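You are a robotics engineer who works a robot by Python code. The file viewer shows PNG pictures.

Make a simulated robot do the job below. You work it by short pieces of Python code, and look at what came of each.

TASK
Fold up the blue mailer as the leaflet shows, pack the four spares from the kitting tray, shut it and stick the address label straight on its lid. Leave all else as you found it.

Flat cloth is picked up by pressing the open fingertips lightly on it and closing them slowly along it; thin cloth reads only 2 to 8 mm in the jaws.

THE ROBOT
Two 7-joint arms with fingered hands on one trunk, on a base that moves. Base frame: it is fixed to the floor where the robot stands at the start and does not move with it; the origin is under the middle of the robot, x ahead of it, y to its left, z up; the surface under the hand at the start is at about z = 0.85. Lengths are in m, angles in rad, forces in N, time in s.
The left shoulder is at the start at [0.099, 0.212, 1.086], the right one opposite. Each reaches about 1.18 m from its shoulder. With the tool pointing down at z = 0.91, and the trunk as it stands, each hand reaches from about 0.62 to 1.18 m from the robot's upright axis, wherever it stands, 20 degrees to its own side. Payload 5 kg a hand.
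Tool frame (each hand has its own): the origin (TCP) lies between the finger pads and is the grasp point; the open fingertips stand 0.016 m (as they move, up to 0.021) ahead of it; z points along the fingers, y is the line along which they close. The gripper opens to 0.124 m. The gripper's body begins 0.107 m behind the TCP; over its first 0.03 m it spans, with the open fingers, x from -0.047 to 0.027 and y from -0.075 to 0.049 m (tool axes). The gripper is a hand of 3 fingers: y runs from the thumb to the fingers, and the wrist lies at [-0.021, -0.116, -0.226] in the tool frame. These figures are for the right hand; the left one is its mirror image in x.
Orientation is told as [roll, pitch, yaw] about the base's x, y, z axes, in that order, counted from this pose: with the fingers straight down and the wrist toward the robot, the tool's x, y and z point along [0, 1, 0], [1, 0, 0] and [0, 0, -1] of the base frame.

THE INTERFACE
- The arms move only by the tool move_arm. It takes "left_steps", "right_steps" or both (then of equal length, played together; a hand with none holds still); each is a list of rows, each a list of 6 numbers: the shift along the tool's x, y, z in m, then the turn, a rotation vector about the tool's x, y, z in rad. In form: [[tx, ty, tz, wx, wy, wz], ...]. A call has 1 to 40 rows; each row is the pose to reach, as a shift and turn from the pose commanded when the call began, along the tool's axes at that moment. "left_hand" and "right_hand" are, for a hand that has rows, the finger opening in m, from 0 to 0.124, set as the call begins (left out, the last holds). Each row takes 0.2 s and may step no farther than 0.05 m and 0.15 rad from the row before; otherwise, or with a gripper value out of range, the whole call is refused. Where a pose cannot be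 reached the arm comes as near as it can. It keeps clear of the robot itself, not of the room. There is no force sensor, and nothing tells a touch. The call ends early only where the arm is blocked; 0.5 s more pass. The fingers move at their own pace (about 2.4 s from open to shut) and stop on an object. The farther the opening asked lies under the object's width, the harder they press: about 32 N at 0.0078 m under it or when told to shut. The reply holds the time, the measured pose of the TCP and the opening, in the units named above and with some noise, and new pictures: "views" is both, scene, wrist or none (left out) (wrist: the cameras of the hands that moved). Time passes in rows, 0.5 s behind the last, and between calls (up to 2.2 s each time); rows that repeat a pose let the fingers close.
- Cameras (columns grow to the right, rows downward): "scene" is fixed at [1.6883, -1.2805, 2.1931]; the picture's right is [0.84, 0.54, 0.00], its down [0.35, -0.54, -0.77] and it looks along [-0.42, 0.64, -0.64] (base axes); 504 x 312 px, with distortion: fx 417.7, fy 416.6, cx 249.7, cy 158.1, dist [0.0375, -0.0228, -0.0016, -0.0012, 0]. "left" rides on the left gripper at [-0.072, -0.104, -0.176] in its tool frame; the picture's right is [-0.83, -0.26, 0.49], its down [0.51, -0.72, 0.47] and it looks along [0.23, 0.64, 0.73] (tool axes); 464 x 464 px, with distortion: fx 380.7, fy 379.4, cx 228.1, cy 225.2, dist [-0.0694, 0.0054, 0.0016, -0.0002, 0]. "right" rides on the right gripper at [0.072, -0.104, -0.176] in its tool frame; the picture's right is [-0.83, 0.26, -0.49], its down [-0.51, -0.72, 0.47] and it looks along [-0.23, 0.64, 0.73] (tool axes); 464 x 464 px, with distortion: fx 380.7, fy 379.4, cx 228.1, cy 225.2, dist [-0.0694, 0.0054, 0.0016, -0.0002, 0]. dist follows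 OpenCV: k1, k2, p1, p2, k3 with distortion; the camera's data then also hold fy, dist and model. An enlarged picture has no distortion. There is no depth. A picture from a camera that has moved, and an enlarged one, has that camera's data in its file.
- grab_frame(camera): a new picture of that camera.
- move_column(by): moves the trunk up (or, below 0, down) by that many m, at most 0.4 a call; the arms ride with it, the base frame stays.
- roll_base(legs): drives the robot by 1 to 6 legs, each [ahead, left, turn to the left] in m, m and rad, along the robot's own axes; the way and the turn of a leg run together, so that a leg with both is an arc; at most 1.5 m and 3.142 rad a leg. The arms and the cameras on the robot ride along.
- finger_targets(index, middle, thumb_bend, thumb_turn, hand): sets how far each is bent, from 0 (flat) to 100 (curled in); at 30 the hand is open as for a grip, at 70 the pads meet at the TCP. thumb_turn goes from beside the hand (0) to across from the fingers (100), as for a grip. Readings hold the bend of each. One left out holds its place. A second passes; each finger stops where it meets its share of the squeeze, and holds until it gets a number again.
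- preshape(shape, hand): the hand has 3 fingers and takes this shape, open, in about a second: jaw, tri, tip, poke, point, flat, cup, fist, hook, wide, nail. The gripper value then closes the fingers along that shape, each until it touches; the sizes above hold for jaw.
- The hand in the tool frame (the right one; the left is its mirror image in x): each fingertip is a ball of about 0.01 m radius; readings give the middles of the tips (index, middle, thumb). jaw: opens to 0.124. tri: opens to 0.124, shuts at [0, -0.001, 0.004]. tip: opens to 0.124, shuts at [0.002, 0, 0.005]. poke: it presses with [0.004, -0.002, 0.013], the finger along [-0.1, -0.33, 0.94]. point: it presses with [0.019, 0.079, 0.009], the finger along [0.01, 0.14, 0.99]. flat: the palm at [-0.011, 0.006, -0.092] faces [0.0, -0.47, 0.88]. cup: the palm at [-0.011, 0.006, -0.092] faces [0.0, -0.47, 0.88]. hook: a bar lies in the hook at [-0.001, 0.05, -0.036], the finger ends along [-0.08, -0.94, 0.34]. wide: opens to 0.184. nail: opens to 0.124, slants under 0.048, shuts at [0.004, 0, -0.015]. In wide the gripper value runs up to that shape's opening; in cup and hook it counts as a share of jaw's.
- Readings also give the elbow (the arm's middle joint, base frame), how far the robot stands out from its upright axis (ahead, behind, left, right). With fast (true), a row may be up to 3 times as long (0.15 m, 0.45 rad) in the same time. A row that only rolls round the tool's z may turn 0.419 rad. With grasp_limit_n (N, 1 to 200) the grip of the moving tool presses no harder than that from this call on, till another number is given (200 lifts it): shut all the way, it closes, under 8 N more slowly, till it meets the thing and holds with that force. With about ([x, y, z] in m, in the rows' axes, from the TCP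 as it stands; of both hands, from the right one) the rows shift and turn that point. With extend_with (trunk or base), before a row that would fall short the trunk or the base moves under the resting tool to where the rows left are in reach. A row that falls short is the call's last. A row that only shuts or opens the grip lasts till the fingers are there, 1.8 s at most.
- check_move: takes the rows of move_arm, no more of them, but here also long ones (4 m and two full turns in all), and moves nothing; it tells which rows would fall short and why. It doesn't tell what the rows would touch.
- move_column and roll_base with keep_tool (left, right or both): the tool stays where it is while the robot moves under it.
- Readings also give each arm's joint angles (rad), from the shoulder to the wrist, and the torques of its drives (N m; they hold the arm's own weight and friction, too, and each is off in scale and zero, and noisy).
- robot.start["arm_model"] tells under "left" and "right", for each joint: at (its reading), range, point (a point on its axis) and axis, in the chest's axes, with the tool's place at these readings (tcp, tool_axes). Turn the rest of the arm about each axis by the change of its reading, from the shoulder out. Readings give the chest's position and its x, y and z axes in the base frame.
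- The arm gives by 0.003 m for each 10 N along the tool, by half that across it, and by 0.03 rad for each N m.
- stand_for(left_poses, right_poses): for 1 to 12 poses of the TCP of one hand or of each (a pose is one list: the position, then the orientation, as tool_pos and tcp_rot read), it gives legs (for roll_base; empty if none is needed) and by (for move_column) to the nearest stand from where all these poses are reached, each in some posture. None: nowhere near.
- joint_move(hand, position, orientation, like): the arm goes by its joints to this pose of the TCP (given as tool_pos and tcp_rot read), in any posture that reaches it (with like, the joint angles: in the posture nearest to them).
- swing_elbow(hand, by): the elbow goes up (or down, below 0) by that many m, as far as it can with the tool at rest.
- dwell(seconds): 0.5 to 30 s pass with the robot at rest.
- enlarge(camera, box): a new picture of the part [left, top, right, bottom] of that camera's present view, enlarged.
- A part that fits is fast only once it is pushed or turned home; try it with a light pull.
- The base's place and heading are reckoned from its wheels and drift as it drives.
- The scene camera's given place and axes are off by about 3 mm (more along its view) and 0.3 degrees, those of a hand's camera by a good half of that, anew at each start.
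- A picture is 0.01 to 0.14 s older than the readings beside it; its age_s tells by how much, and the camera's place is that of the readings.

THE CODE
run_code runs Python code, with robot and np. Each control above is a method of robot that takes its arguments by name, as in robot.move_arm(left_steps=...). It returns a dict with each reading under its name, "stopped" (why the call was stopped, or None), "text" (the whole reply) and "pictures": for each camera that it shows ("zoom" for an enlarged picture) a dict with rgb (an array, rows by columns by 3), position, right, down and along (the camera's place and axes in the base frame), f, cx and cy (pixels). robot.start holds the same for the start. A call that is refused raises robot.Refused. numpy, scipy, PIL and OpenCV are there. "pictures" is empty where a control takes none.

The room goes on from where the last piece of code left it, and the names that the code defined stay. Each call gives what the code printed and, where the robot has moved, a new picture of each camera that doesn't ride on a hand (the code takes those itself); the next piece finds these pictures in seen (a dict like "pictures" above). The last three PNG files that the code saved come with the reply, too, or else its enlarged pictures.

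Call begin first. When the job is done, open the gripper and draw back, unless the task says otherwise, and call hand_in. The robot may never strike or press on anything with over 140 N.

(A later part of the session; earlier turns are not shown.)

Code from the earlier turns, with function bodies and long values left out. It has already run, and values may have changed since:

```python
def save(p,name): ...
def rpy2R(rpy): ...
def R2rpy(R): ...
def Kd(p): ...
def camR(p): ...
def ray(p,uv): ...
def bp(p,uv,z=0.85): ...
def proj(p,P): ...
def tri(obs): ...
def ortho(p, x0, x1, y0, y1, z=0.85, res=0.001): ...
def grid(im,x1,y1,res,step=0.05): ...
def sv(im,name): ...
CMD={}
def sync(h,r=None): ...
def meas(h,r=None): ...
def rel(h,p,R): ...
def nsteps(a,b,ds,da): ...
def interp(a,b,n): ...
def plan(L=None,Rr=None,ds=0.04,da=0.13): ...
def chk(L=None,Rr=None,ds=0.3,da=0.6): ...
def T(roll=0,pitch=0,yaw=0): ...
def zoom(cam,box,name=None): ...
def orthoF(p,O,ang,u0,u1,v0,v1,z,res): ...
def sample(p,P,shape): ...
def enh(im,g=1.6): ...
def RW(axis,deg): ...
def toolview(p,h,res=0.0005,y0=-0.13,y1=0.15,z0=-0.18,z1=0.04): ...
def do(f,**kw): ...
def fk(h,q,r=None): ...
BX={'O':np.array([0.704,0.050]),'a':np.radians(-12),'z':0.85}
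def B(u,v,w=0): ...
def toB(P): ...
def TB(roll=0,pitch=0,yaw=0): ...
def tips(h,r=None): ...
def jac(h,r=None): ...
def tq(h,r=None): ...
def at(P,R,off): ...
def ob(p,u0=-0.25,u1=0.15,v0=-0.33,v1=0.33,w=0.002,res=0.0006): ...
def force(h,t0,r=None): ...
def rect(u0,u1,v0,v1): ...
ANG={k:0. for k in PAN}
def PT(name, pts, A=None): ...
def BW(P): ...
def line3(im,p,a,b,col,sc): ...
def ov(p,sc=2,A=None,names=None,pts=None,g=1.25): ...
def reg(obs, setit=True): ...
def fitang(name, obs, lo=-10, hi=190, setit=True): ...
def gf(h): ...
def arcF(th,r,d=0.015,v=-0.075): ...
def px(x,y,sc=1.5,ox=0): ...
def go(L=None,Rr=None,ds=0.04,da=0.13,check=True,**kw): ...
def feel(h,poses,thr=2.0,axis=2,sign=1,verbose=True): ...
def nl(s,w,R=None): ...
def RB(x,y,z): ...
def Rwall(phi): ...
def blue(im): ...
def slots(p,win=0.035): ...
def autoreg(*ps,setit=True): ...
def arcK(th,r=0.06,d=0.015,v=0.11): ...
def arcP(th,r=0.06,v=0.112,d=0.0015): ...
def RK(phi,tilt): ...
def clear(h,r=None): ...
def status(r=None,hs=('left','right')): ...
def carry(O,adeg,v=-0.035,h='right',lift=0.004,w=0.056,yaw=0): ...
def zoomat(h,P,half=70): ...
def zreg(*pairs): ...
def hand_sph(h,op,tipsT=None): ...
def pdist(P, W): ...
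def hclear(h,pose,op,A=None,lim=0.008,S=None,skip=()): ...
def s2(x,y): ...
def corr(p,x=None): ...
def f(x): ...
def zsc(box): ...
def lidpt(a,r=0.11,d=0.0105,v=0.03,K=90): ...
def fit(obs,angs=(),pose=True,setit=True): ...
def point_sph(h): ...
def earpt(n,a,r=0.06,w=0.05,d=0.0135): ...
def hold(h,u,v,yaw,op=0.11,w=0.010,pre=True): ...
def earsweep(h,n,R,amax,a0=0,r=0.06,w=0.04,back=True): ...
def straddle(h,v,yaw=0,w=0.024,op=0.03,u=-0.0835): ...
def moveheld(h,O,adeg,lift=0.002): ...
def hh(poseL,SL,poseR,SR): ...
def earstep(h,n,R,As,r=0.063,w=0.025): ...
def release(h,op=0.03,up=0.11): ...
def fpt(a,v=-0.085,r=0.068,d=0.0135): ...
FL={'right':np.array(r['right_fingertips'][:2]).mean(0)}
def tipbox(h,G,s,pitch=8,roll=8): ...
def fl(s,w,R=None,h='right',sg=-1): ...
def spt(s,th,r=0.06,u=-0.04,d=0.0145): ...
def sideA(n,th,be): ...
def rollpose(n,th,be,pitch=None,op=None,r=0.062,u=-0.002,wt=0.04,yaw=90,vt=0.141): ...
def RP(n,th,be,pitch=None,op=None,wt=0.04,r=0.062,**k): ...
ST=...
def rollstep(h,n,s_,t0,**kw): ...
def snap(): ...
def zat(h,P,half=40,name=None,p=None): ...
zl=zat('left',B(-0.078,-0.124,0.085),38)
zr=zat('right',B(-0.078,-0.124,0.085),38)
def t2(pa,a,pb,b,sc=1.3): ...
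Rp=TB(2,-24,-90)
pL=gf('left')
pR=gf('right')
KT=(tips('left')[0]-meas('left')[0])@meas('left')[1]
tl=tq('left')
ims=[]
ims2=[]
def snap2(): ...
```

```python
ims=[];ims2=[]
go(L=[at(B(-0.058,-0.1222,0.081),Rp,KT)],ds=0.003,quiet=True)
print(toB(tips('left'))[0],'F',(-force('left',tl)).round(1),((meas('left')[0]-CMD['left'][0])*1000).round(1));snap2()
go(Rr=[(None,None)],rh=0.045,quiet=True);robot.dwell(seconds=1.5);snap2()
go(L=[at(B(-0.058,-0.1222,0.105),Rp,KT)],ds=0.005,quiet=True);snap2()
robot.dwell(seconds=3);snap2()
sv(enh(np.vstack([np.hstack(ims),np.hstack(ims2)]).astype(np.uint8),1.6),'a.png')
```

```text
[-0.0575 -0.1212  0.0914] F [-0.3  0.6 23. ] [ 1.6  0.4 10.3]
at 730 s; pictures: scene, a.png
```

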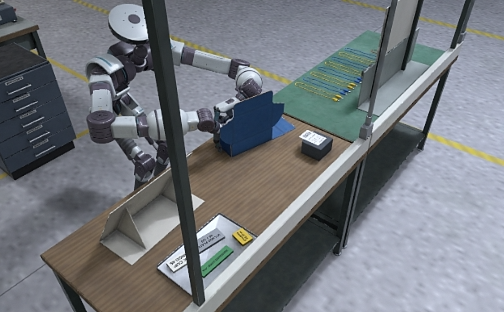

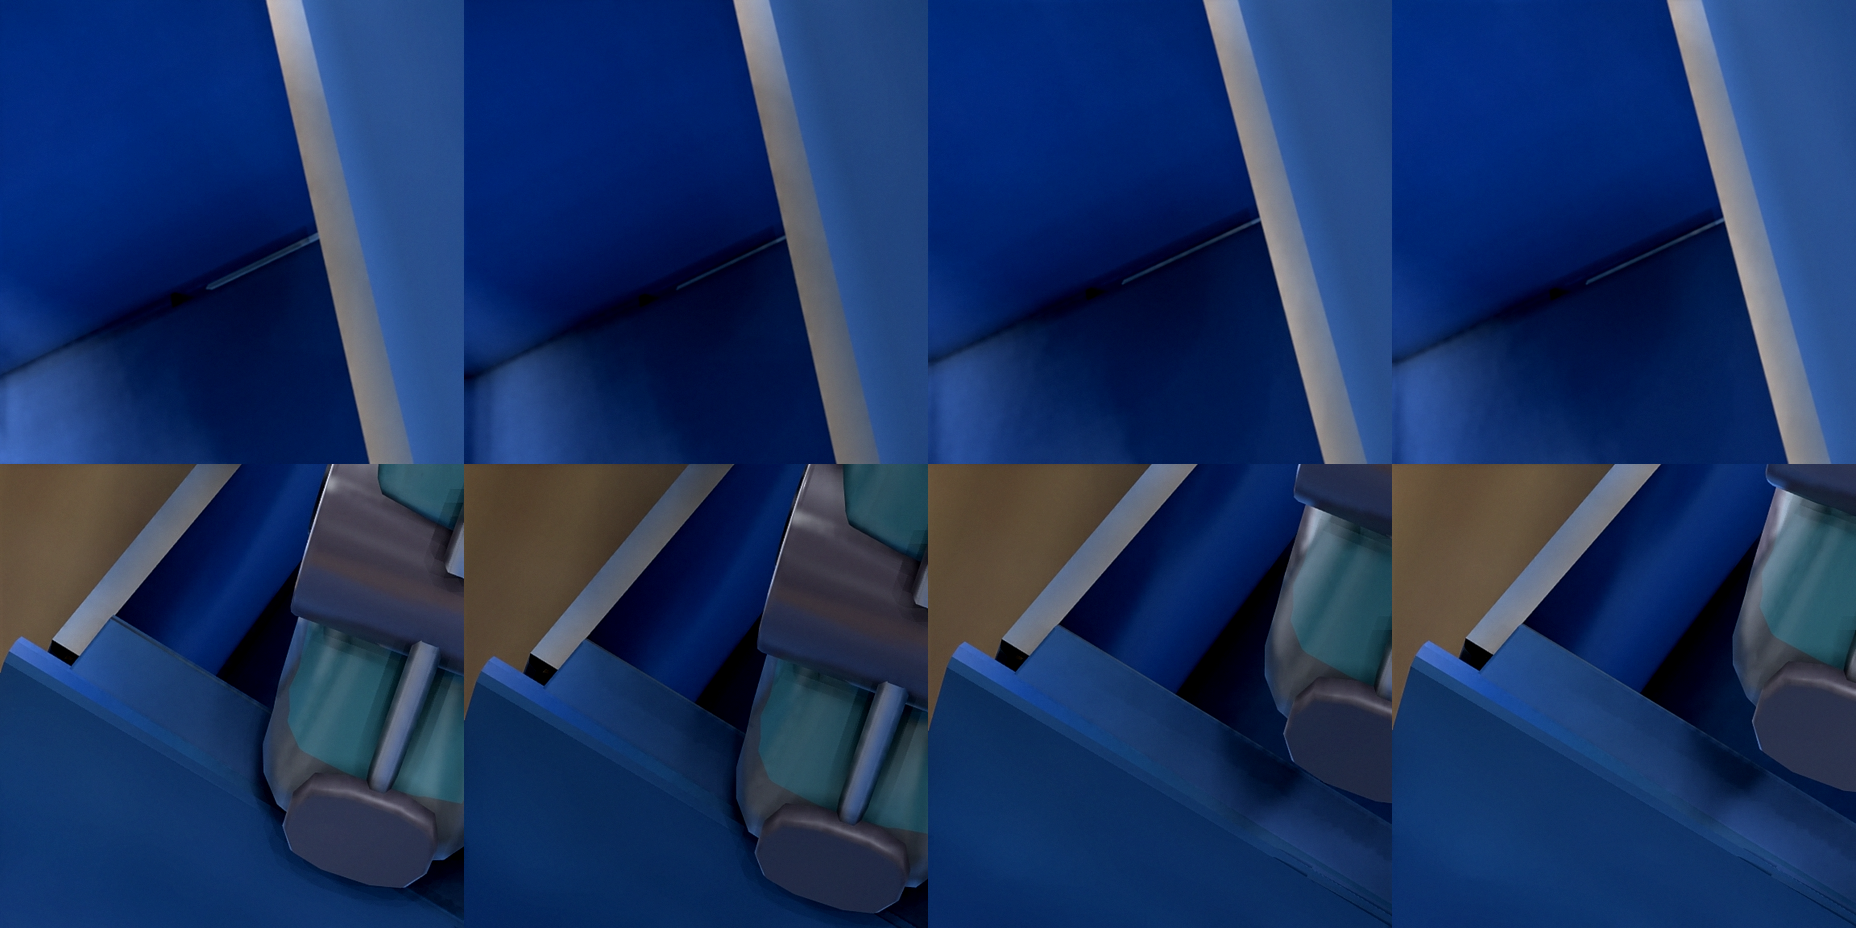

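```python
go(L=[at(B(-0.058,-0.06,0.16),Rp,KT),(B(-0.04,0.08,0.20),TB(0,-10,-70))],ds=0.025,quiet=True)
go(Rr=[(B(0.0,-0.1235,0.06),None),(B(-0.02,-0.1235,0.15),None)],ds=0.02)
ANG.update(SR=90,pR=90,IR=90)
import linecache
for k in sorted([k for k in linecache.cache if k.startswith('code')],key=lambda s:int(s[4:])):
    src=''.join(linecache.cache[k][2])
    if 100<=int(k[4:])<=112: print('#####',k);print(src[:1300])
```

```text
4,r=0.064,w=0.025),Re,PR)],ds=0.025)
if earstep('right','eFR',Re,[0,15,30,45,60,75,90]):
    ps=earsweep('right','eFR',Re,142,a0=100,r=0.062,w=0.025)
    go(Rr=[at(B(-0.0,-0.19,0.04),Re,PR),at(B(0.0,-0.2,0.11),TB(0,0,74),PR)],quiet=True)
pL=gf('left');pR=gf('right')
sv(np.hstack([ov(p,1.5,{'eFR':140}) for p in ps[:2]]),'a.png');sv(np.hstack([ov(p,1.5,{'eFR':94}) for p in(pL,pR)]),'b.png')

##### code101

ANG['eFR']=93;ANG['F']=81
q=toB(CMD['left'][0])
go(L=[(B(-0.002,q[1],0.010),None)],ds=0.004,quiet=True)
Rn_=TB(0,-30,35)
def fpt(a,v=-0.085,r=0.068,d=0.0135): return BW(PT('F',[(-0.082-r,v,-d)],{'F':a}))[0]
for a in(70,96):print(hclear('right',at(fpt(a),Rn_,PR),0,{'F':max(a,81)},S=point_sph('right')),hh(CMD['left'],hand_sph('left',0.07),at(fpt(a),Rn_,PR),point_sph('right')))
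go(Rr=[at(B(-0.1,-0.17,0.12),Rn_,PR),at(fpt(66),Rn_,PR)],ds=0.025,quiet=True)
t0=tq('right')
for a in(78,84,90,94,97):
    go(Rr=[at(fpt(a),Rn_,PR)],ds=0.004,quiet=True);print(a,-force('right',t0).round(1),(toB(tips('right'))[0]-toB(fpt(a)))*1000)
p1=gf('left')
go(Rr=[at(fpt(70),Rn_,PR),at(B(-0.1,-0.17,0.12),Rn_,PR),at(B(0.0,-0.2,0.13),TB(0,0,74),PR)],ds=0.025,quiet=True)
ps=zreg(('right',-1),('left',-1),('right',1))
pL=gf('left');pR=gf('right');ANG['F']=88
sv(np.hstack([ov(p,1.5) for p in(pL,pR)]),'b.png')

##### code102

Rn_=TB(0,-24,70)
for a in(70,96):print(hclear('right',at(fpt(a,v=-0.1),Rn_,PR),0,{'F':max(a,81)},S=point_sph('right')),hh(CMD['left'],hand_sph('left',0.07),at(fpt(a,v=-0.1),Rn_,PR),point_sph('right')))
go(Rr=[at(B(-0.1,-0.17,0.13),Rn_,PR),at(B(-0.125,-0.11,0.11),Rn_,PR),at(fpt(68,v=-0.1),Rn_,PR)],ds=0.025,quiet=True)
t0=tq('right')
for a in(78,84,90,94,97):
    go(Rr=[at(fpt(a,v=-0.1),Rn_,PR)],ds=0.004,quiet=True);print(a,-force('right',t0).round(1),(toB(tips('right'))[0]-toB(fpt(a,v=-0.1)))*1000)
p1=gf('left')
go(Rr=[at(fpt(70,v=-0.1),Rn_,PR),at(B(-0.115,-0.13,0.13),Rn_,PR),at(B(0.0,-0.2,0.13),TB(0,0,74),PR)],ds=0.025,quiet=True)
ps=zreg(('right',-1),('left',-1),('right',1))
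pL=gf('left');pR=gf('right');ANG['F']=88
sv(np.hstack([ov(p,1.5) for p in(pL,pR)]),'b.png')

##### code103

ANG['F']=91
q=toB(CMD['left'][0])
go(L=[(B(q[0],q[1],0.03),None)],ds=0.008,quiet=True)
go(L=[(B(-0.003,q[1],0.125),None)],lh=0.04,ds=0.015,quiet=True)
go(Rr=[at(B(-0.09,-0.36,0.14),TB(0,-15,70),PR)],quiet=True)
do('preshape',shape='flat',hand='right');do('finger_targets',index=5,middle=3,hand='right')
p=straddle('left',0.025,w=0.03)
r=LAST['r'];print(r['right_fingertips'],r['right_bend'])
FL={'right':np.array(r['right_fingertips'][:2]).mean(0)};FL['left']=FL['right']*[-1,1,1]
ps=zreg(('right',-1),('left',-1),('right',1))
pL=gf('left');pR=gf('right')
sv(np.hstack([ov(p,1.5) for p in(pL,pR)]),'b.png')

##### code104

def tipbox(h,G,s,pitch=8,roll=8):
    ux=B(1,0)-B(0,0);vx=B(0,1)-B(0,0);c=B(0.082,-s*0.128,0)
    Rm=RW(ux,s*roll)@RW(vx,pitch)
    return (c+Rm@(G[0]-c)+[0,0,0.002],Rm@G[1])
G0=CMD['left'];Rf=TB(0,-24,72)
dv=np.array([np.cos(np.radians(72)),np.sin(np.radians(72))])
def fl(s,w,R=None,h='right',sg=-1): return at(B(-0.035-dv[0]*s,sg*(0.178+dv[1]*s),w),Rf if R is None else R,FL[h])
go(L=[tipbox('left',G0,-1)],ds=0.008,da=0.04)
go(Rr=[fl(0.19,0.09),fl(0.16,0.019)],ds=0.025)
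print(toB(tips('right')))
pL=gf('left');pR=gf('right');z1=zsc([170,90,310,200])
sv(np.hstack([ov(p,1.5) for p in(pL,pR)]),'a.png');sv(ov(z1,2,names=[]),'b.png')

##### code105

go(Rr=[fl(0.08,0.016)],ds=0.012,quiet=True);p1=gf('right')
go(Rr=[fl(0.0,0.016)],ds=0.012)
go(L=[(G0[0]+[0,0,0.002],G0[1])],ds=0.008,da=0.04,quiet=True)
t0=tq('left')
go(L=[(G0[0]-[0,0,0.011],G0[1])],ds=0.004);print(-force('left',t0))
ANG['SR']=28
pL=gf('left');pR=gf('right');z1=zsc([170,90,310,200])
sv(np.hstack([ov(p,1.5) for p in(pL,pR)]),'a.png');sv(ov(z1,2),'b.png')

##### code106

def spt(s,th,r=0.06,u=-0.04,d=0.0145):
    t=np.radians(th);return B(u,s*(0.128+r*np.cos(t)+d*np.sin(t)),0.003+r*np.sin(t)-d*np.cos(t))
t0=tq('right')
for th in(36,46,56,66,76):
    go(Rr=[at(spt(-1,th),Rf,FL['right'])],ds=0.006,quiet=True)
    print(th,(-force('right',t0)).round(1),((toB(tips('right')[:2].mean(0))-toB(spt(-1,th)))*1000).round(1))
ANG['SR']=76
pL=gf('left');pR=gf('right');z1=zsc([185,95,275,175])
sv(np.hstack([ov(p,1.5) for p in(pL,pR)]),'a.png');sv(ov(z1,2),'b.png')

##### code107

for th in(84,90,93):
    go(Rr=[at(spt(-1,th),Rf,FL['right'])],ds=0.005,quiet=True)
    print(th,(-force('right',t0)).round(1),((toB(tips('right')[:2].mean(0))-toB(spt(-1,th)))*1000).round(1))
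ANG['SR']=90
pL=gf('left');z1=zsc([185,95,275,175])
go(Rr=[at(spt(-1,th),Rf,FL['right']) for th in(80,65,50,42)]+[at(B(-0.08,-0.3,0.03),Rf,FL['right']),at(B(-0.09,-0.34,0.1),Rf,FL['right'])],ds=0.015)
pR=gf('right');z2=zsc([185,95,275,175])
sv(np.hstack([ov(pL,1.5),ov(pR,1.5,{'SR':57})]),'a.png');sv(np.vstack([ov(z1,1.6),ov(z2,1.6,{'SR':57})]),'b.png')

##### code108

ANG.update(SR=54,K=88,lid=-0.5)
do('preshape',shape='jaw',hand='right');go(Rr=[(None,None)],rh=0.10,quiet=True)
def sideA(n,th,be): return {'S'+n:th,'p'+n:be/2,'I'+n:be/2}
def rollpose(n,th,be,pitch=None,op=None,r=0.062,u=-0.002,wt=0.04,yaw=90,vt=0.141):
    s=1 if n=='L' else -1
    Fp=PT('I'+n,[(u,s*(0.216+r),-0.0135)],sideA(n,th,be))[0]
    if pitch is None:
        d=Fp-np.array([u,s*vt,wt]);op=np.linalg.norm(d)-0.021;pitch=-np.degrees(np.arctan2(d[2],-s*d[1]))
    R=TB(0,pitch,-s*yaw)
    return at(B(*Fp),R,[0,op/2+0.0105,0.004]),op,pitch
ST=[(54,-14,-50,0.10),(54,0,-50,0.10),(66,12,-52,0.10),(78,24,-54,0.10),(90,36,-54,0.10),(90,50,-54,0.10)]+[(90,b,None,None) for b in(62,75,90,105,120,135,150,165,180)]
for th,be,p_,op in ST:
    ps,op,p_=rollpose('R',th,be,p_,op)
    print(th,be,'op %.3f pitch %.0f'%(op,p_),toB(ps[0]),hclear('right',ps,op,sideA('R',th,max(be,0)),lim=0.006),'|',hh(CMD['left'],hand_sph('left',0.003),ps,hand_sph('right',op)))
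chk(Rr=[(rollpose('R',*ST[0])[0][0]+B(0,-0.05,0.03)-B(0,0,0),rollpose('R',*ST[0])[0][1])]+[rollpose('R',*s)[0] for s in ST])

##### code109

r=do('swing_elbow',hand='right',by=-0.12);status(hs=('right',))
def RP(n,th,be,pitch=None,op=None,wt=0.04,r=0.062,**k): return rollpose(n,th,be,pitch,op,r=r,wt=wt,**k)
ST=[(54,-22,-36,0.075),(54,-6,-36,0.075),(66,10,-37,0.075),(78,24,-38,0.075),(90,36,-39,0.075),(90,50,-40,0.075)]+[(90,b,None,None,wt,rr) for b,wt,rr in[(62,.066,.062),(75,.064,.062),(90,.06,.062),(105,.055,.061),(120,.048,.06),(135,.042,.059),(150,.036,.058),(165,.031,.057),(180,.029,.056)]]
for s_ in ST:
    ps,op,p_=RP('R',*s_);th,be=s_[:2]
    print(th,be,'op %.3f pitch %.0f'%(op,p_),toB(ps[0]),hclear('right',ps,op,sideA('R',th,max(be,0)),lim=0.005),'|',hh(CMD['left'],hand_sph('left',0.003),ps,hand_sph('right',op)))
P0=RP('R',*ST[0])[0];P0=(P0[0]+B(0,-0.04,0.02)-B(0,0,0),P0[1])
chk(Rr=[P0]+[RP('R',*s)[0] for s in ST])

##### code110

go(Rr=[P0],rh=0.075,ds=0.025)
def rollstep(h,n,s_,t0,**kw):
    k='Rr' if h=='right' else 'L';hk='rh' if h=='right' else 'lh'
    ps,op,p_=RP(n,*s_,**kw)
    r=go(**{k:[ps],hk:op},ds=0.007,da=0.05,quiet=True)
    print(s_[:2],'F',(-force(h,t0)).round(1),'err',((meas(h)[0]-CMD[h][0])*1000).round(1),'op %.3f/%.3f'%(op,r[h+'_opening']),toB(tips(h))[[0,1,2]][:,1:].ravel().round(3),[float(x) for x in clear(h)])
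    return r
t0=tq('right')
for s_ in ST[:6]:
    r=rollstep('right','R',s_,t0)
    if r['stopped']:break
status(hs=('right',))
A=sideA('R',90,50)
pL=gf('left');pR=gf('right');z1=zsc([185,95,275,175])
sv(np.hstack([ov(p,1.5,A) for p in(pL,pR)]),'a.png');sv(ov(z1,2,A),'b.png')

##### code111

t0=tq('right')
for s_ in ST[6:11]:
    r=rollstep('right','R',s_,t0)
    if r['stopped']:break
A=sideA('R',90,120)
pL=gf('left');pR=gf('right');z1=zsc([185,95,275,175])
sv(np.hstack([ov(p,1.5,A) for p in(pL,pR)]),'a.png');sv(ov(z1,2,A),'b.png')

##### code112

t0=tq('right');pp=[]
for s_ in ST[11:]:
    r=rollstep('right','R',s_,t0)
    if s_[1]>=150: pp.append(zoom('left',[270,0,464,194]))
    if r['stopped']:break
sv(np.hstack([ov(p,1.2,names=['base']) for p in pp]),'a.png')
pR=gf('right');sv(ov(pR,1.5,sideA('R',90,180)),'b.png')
at 734 s; pictures: scene
```

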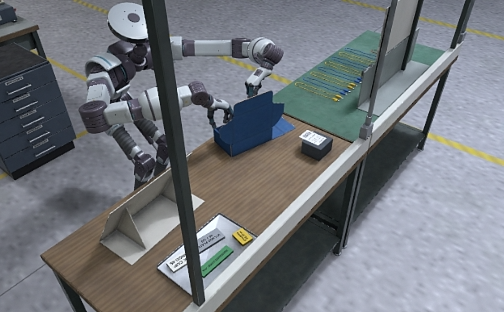

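```python
old=dict(BX)
for O,a in[((0.711,0.163),-22),((0.71,0.15),-8),((0.71,0.14),4),((0.72,0.13),14)]:
    BX['O']=np.array(O);BX['a']=np.radians(a)
    RfL=TB(0,-24,-72)
    P0=RP('L',*ST[0])[0];P0=(P0[0]+B(0,0.04,0.02)-B(0,0,0),P0[1])
    seq=[fl(0.19,0.09,RfL,'left',1),fl(0.16,0.019,RfL,'left',1),fl(0,0.016,RfL,'left',1)]+[at(spt(1,th),RfL,FL['left']) for th in(50,93)]+[P0]+[RP('L',*s)[0] for s in ST[::2]]
    print(O,a);chk(L=seq)
BX.update(old)
pL=gf('left');pR=gf('right')
sv(np.hstack([ov(p,2) for p in(pL,pR)]),'a.png')
```

```text
(0.711, 0.163) -22
left hand would fall short: row 2, 3, 7, 8, 9 (row 2: the arm is stretched; short by 0.022 m and 0.017 rad; another posture of the arm reaches the last pose; with extend_with the robot looks for a place from which the rows are in reach)
left fingertips at the last pose, as now bent (base frame): [[0.753, 0.282, 0.878], [0.771, 0.279, 0.938], [0.752, 0.287, 0.931]]
(0.71, 0.15) -8
every row is in reach
left fingertips at the last pose, as now bent (base frame): [[0.722, 0.275, 0.878], [0.74, 0.277, 0.938], [0.72, 0.28, 0.931]]
(0.71, 0.14) 4
every row is in reach
left fingertips at the last pose, as now bent (base frame): [[0.696, 0.264, 0.878], [0.713, 0.27, 0.938], [0.692, 0.269, 0.931]]
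(0.72, 0.13) 14
every row is in reach
left fingertips at the last pose, as now bent (base frame): [[0.684, 0.249, 0.878], [0.701, 0.259, 0.938], [0.68, 0.254, 0.931]]
at 734 s; pictures: scene, a.png
```

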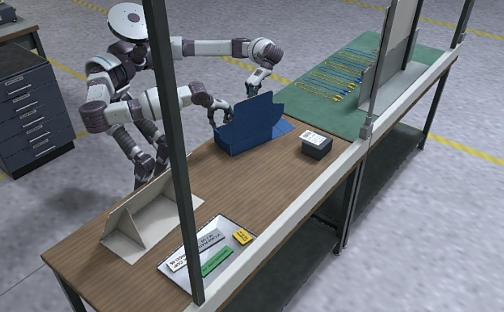

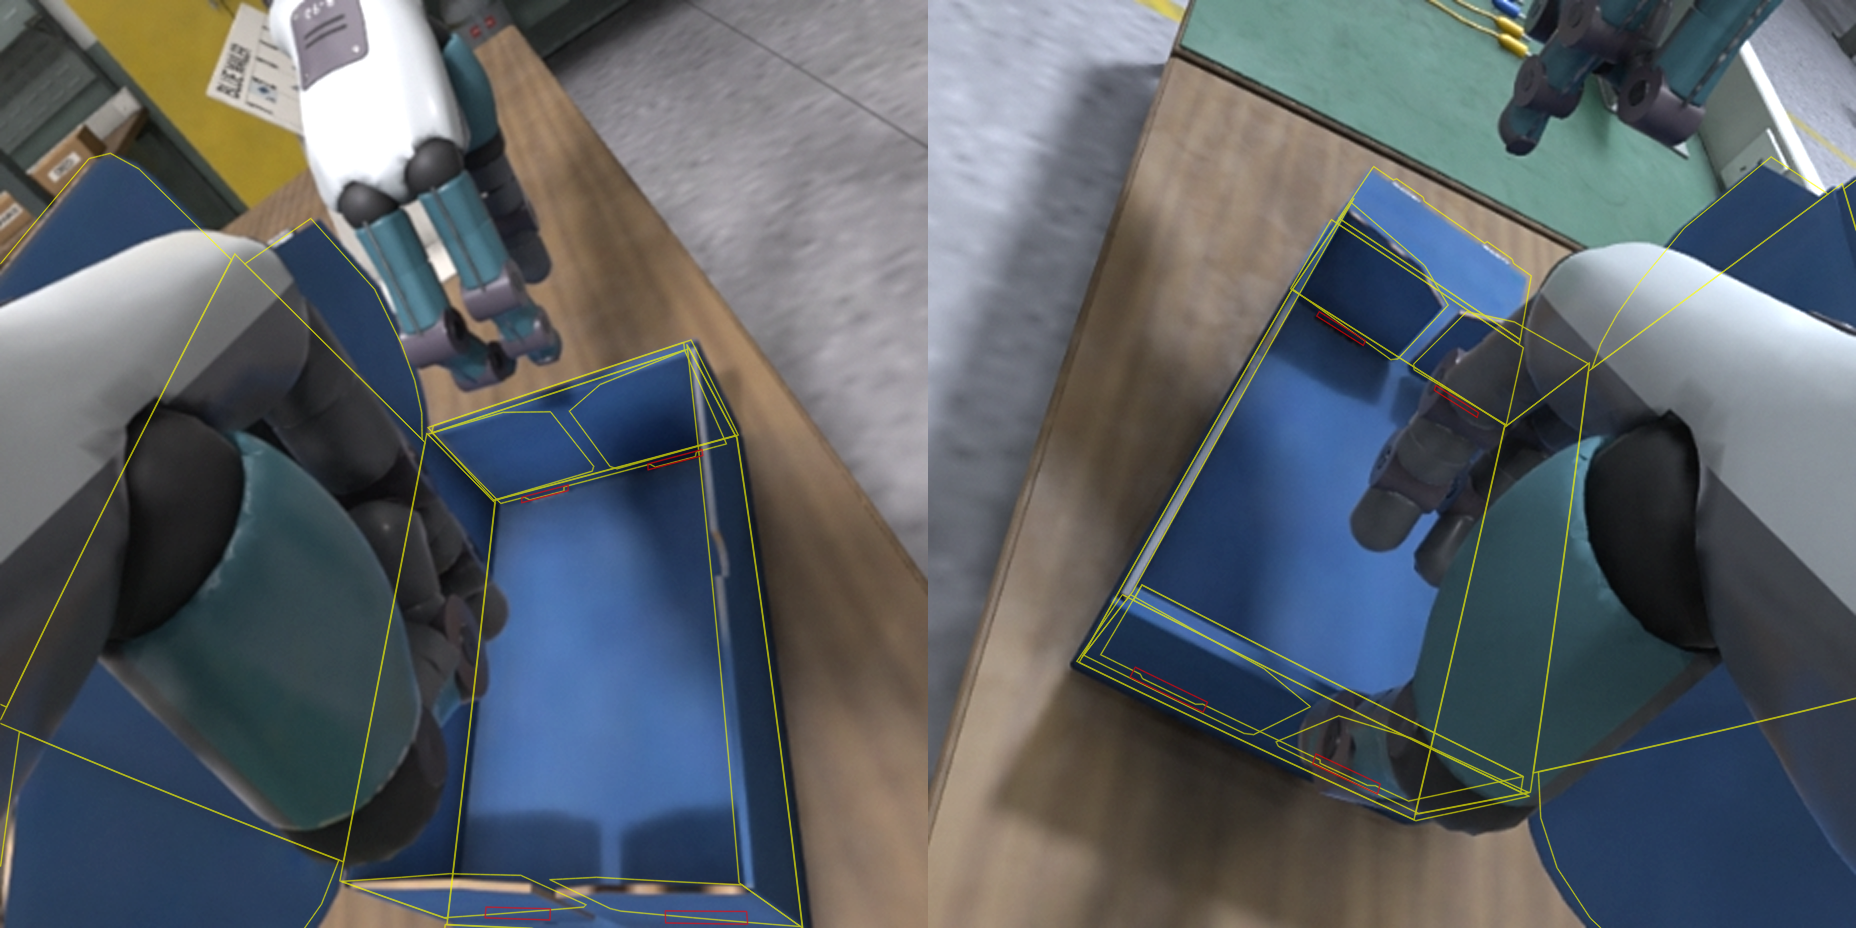

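```python
go(L=[(B(-0.10,0.30,0.17),TB(0,-10,-50))],ds=0.03,quiet=True)
do('preshape',shape='flat',hand='left');do('finger_targets',index=5,middle=3,hand='left')
go(Rr=[(B(-0.06,-0.08,0.16),TB(0,0,45))],rh=0.03,quiet=True)
p=straddle('right',-0.025,w=0.03)
moveheld('right',(0.72,0.115),12)
status()
pL=gf('left');pR=gf('right')
sv(np.hstack([ov(p,2) for p in(pL,pR)]),'a.png')
```

```text
right pos [0.6239 0.1717 0.8797] rpy [-0.002  0.003 -0.393] open 0.0 err [-0.1948  0.5626 -0.3   ] ang 0.006 q [2.487, 0.407, -1.925, 1.943, 1.143, -1.485, 1.977] elb [0.4277, -0.2215, 1.233]
  clearance (table,stand) [('right', 0.147, 0.298)]
left pos [0.7331 0.4805 1.0185] rpy [ 0.002 -0.175 -1.263] open 0.0506 err [ 1.1102  2.3513 -1.5   ] ang 0.002 q [2.091, 0.949, -1.154, 1.306, 2.072, -1.37, -0.908] elb [0.2944, 0.7297, 1.0917]
right pos [0.644  0.0718 0.8782] rpy [ 0.001 -0.003  0.206] open 0.0 err [ 0.4775 -1.3857 -1.8   ] ang 0.005 q [2.524, 0.74, -1.986, 2.025, 1.079, -1.021, 1.274] elb [0.3536, -0.3615, 1.2157]
  clearance (table,stand) [('left', 0.258, 0.83), ('right', 0.144, 0.266)]
at 750 s; pictures: scene, a.png
```

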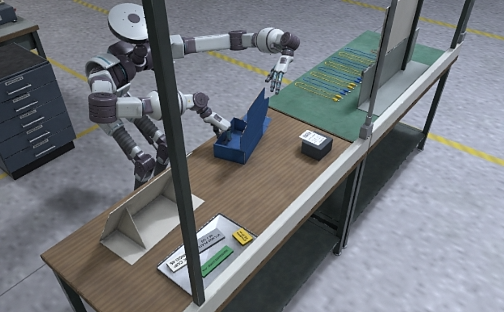

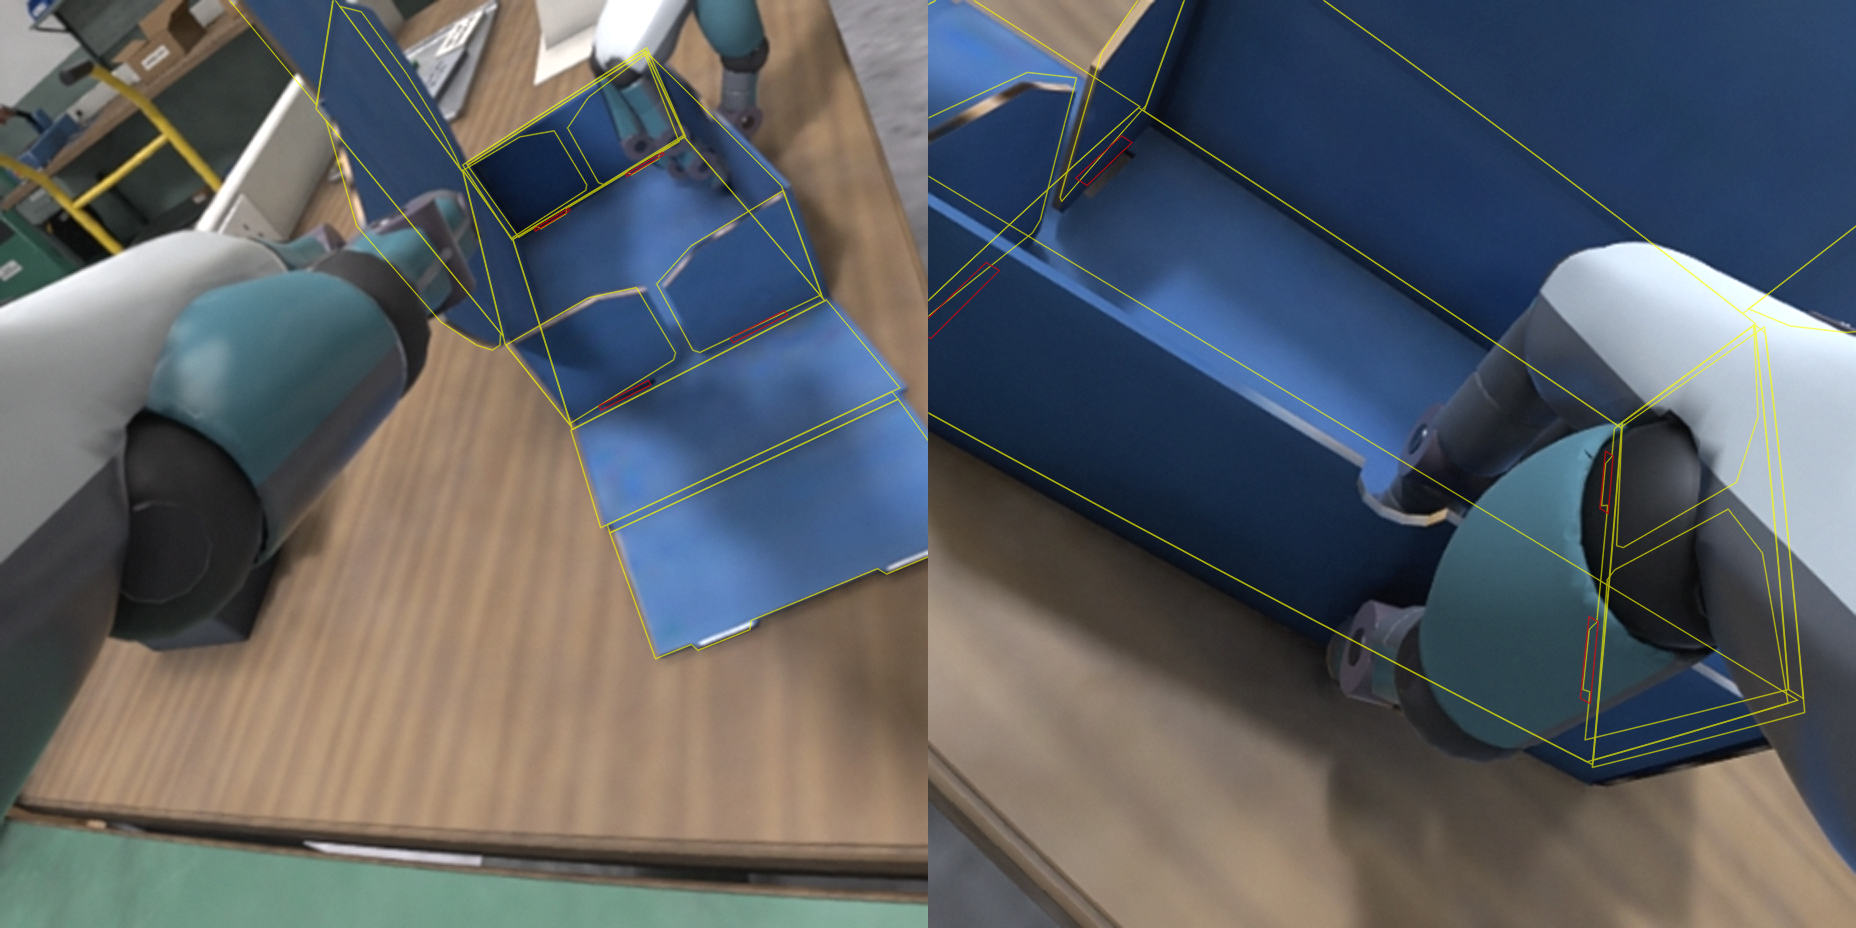

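```python
G0=CMD['right'];RfL=TB(0,-24,-72)
flL=lambda s,w: fl(s,w,RfL,'left',1)
go(Rr=[tipbox('right',G0,1)],ds=0.008,da=0.04)
go(L=[flL(0.19,0.12),flL(0.19,0.07)],ds=0.025)
go(L=[flL(0.16,0.022)],ds=0.015)
print(toB(tips('left')))
pL=gf('left');pR=gf('right');z1=zsc([185,75,305,175])
sv(np.hstack([ov(p,1.5,names=[]) for p in(pL,pR)]),'a.png');sv(ov(z1,2,names=[]),'b.png')
```

```text
right pos [0.6522 0.066  0.9174] rpy [0.14  0.142 0.225] open 0.0 err [ 1.2836 -0.2284 -1.1627] ang 0.005 q [2.546, 0.766, -1.93, 1.902, 1.429, -0.984, 1.038] elb [0.3445, -0.3694, 1.2246]
  clearance (table,stand) [('right', 0.189, 0.249)]
left pos [0.5049 0.5335 0.8504] rpy [ 0.    -0.419 -1.046] open 0.0506 err [ 1.7245  0.1128 -1.9679] ang 0.001 q [1.55, 1.611, -1.168, 1.976, 2.536, -0.682, -1.285] elb [0.0087, 0.8388, 1.1075]
  clearance (table,stand) [('left', 0.145, 0.929)]
left pos [0.5189 0.5082 0.8037] rpy [ 0.    -0.418 -1.042] open 0.0506 err [ 0.7245  0.7936 -0.6679] ang 0.005 q [1.501, 1.532, -1.189, 1.96, 2.491, -0.607, -1.297] elb [0.0398, 0.8363, 1.084]
  clearance (table,stand) [('left', 0.103, 0.895)]
[[-0.0998  0.3337  0.02  ]
 [-0.0661  0.3282  0.0225]
 [-0.1496  0.3731  0.0345]]
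at 756 s; pictures: scene, a.png, b.png
```

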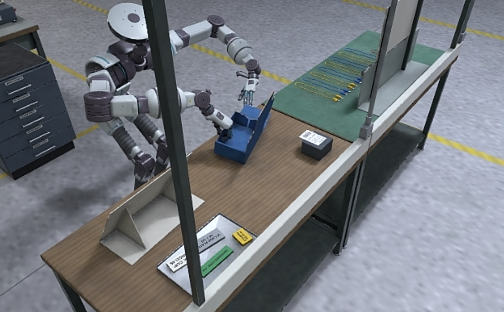

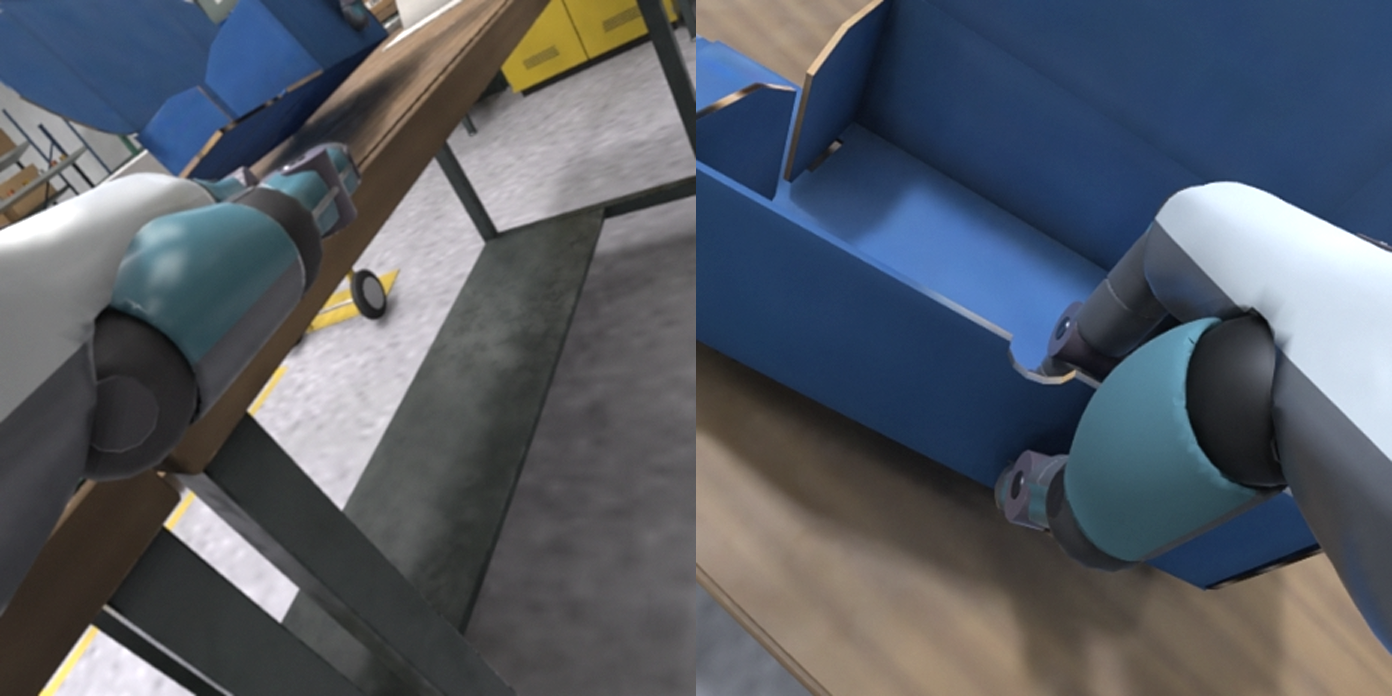

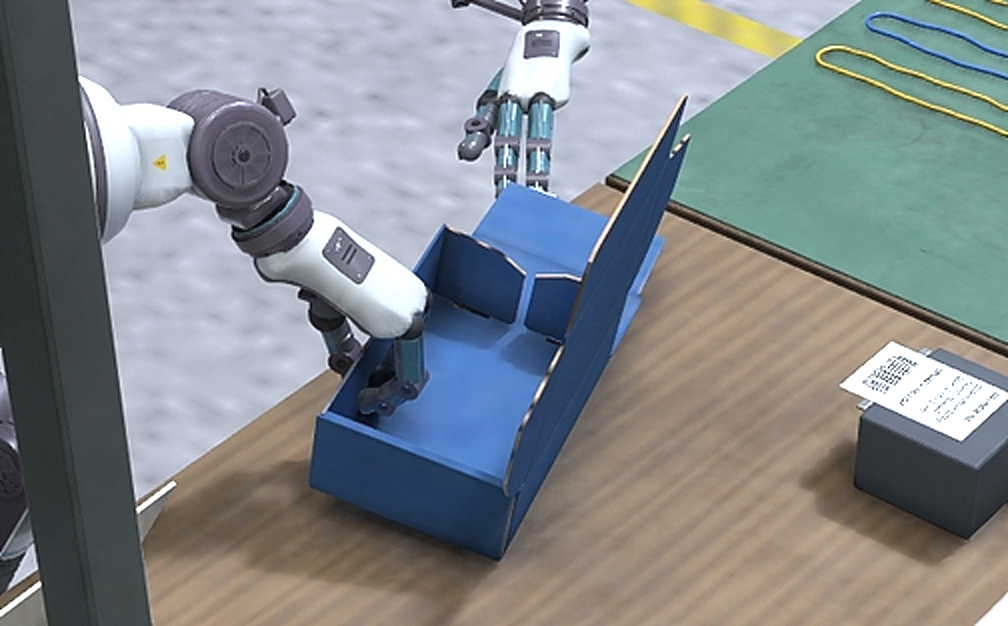

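```python
go(L=[flL(0.08,0.018)],ds=0.012,quiet=True);p1=gf('left')
go(L=[flL(0.0,0.017)],ds=0.012)
go(Rr=[(G0[0]+[0,0,0.002],G0[1])],ds=0.008,da=0.04,quiet=True)
t0=tq('right')
go(Rr=[(G0[0]-[0,0,0.011],G0[1])],ds=0.004);print(-force('right',t0))
ANG['SL']=28
pL=gf('left');pR=gf('right');z1=zsc([185,75,305,175])
sv(np.hstack([ov(p,1.5) for p in(pL,pR)]),'a.png');sv(ov(z1,2),'b.png')
```

```text
left pos [0.5996 0.367  0.7988] rpy [-0.001 -0.416 -1.042] open 0.0506 err [ 1.4245 -1.8424 -0.5679] ang 0.006 q [1.714, 1.241, -1.339, 1.939, 2.044, -0.49, -0.805] elb [0.1639, 0.8038, 1.029]
  clearance (table,stand) [('left', 0.028, 0.747)]
right pos [0.6425 0.0753 0.8782] rpy [ 0.005 -0.006  0.208] open 0.0 err [-1.0225  2.1143  9.2   ] ang 0.008 q [2.524, 0.733, -2.007, 2.021, 1.068, -0.998, 1.288] elb [0.355, -0.3575, 1.2185]
  clearance (table,stand) [('right', 0.143, 0.268)]
[-3.9038 -0.4209 15.8578]
at 762 s; pictures: scene, a.png, b.png
```

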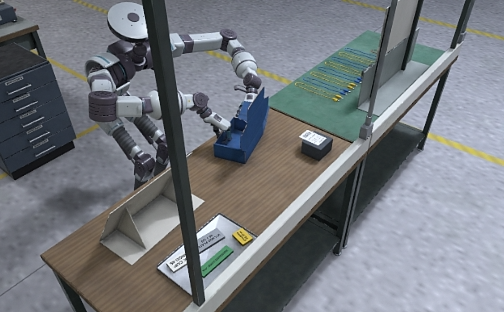

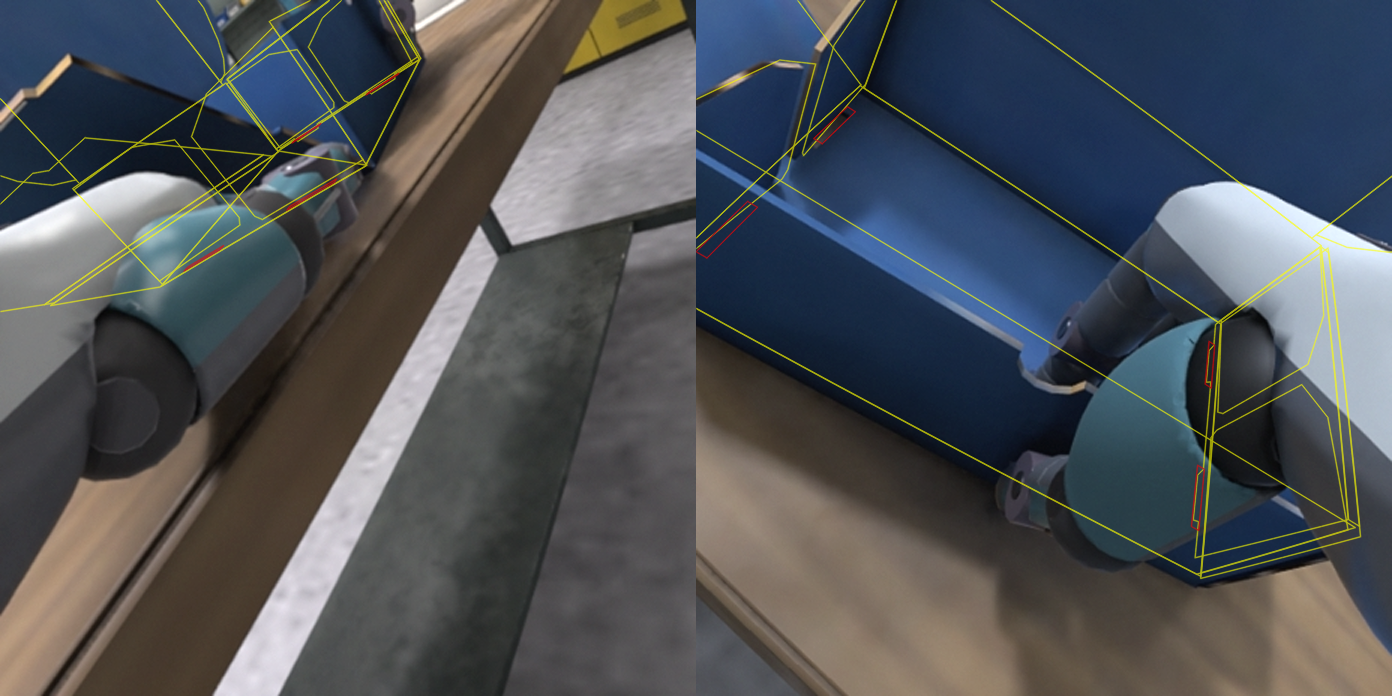

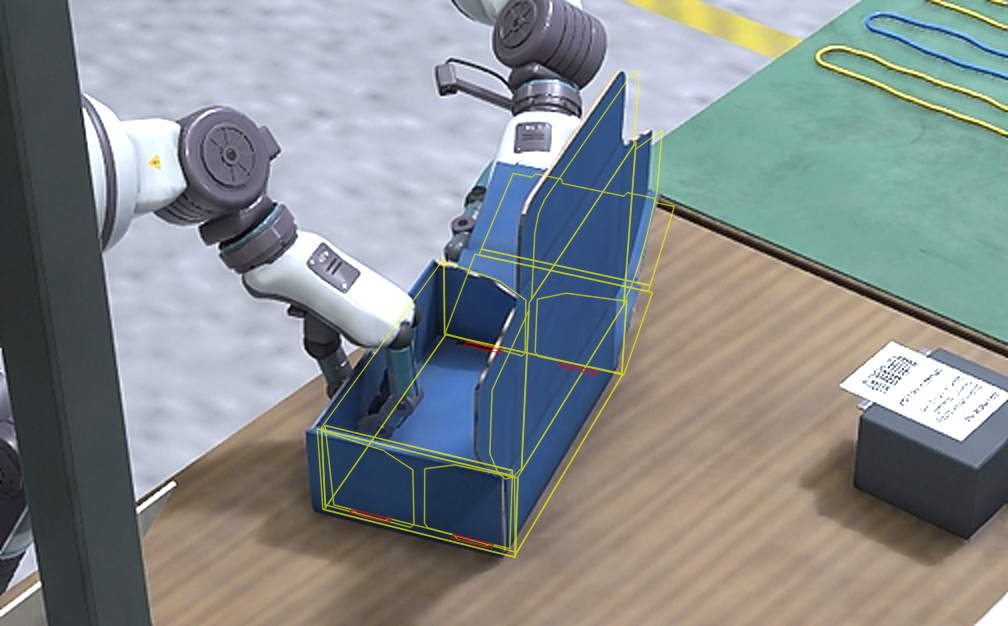

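```python
t0=tq('left')
for th in(36,46,56,66,76):
    go(L=[at(spt(1,th),RfL,FL['left'])],ds=0.006,quiet=True)
    print(th,(-force('left',t0)).round(1),((toB(tips('left')[:2].mean(0))-toB(spt(1,th)))*1000).round(1),clear('left'))
ANG['SL']=76
pL=gf('left');pR=gf('right');z1=zsc([195,75,285,165])
sv(np.hstack([ov(p,1.5) for p in(pL,pR)]),'a.png');sv(ov(z1,2),'b.png')
```

```text
36 [-1.8  0.3  2.9] [ 1.3 -1.5  3.8] (np.float64(0.041), np.float64(0.757))
46 [1.  0.2 2.3] [ 0.3 -1.8  2.8] (np.float64(0.049), np.float64(0.751))
56 [-3.2  0.9  4.2] [ 1.5 -1.2  3.7] (np.float64(0.055), np.float64(0.746))
66 [-2.9  3.1  5.1] [ 1.3 -2.9  4.2] (np.float64(0.06), np.float64(0.74))
76 [-3.9  3.2  5.2] [ 0.3 -1.4  4.8] (np.float64(0.066), np.float64(0.731))
at 766 s; pictures: scene, a.png, b.png
```

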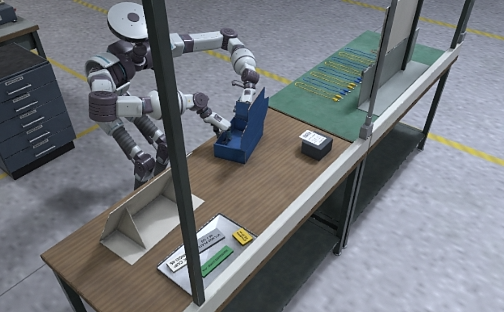

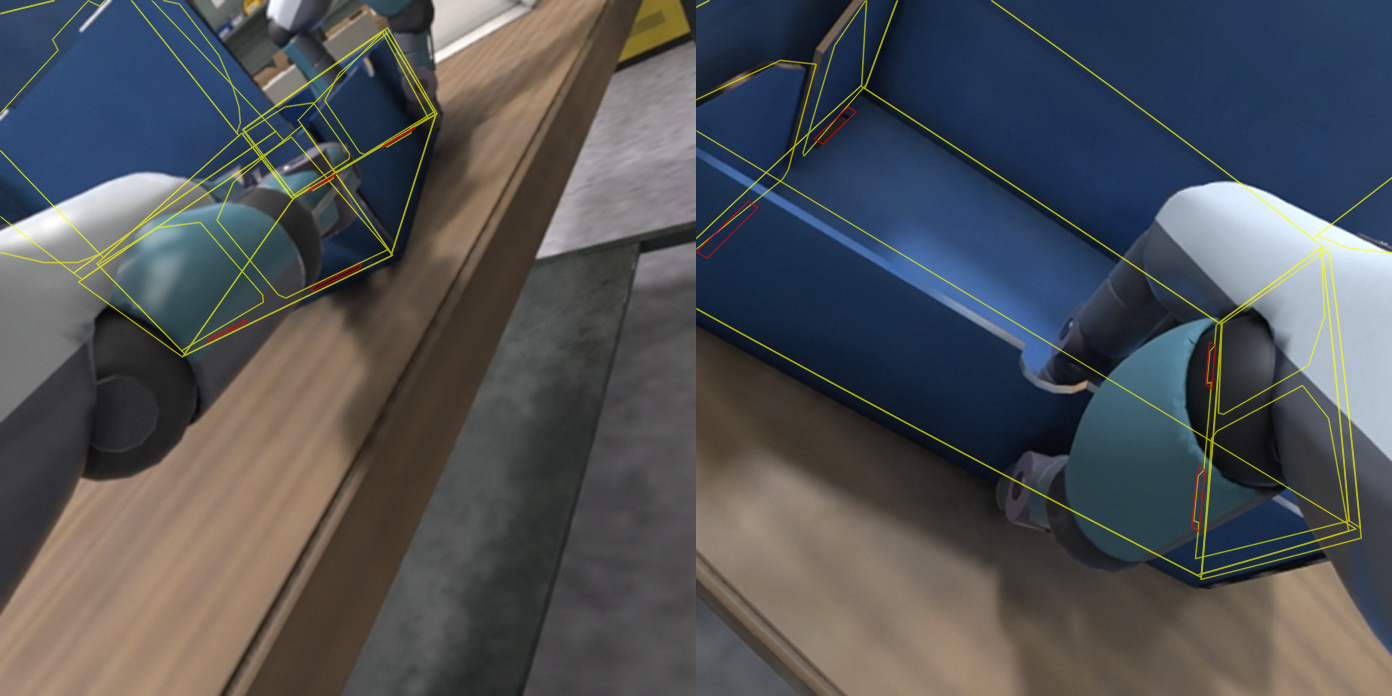

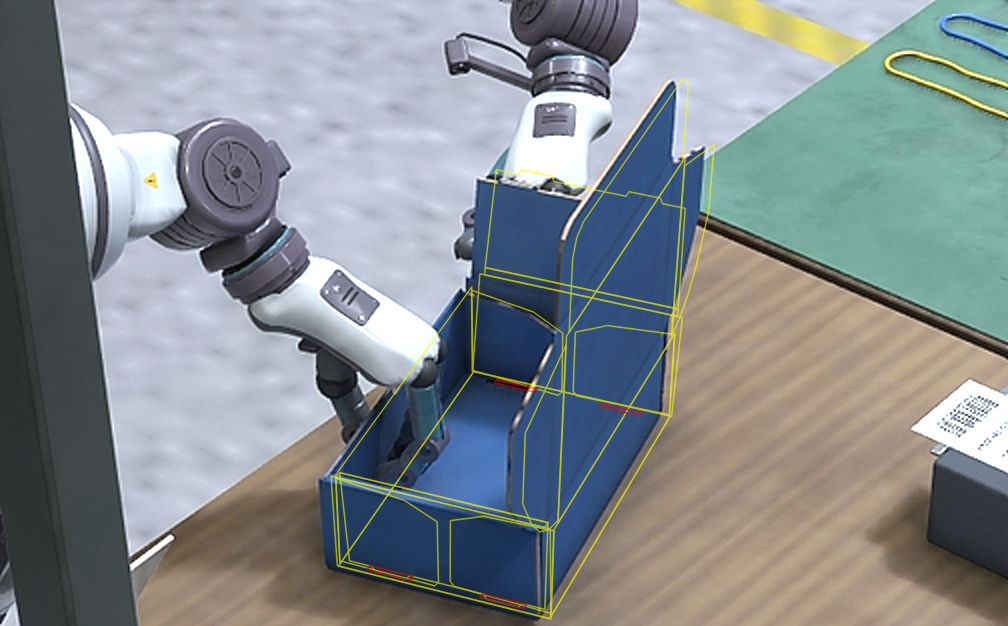

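```python
for th in(84,90,92):
    go(L=[at(spt(1,th),RfL,FL['left'])],ds=0.005,quiet=True)
    print(th,(-force('left',t0)).round(1),((toB(tips('left')[:2].mean(0))-toB(spt(1,th)))*1000).round(1))
ANG['SL']=90
pR=gf('right')
go(L=[at(spt(1,th),RfL,FL['left']) for th in(80,65,50,42)]+[at(B(-0.08,0.3,0.04),RfL,FL['left']),at(B(-0.09,0.34,0.12),RfL,FL['left'])],ds=0.015)
do('preshape',shape='jaw',hand='left');go(L=[(None,None)],lh=0.075,quiet=True)
pL=gf('left');z2=zsc([195,75,285,165])
P0=RP('L',*ST[0])[0];P0=(P0[0]+B(0,0.04,0.02)-B(0,0,0),P0[1])
print(toB(CMD['left'][0]),toB(P0[0]))
chk(L=[P0]+[RP('L',*s)[0] for s in ST])
sv(np.hstack([ov(pL,1.5,{'SL':57}),ov(pR,1.5)]),'a.png');sv(ov(z2,2,{'SL':57}),'b.png')
```

```text
84 [-3.7  4.2  5.1] [ 1.7 -1.1  7.4]
90 [-6.7  7.8  7.9] [0.6 2.  7. ]
92 [-6.9  7.9  5. ] [-1.1  2.4  2.3]
left pos [0.5128 0.517  0.9008] rpy [ 0.001 -0.418 -1.047] open 0.0539 err [ 2.1043  1.1329 -1.5679] ang 0.001 q [1.602, 1.593, -1.11, 1.998, 2.442, -0.717, -1.115] elb [0.0182, 0.8383, 1.1118]
  clearance (table,stand) [('left', 0.171, 0.918)]
[-0.1214  0.4356  0.0524] [-0.002   0.3215  0.0899]
every row is in reach
left fingertips at the last pose, as now bent (base frame): [[0.696, 0.189, 0.876], [0.718, 0.194, 0.876], [0.684, 0.283, 0.878]]
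at 778 s; pictures: scene, a.png, b.png
```

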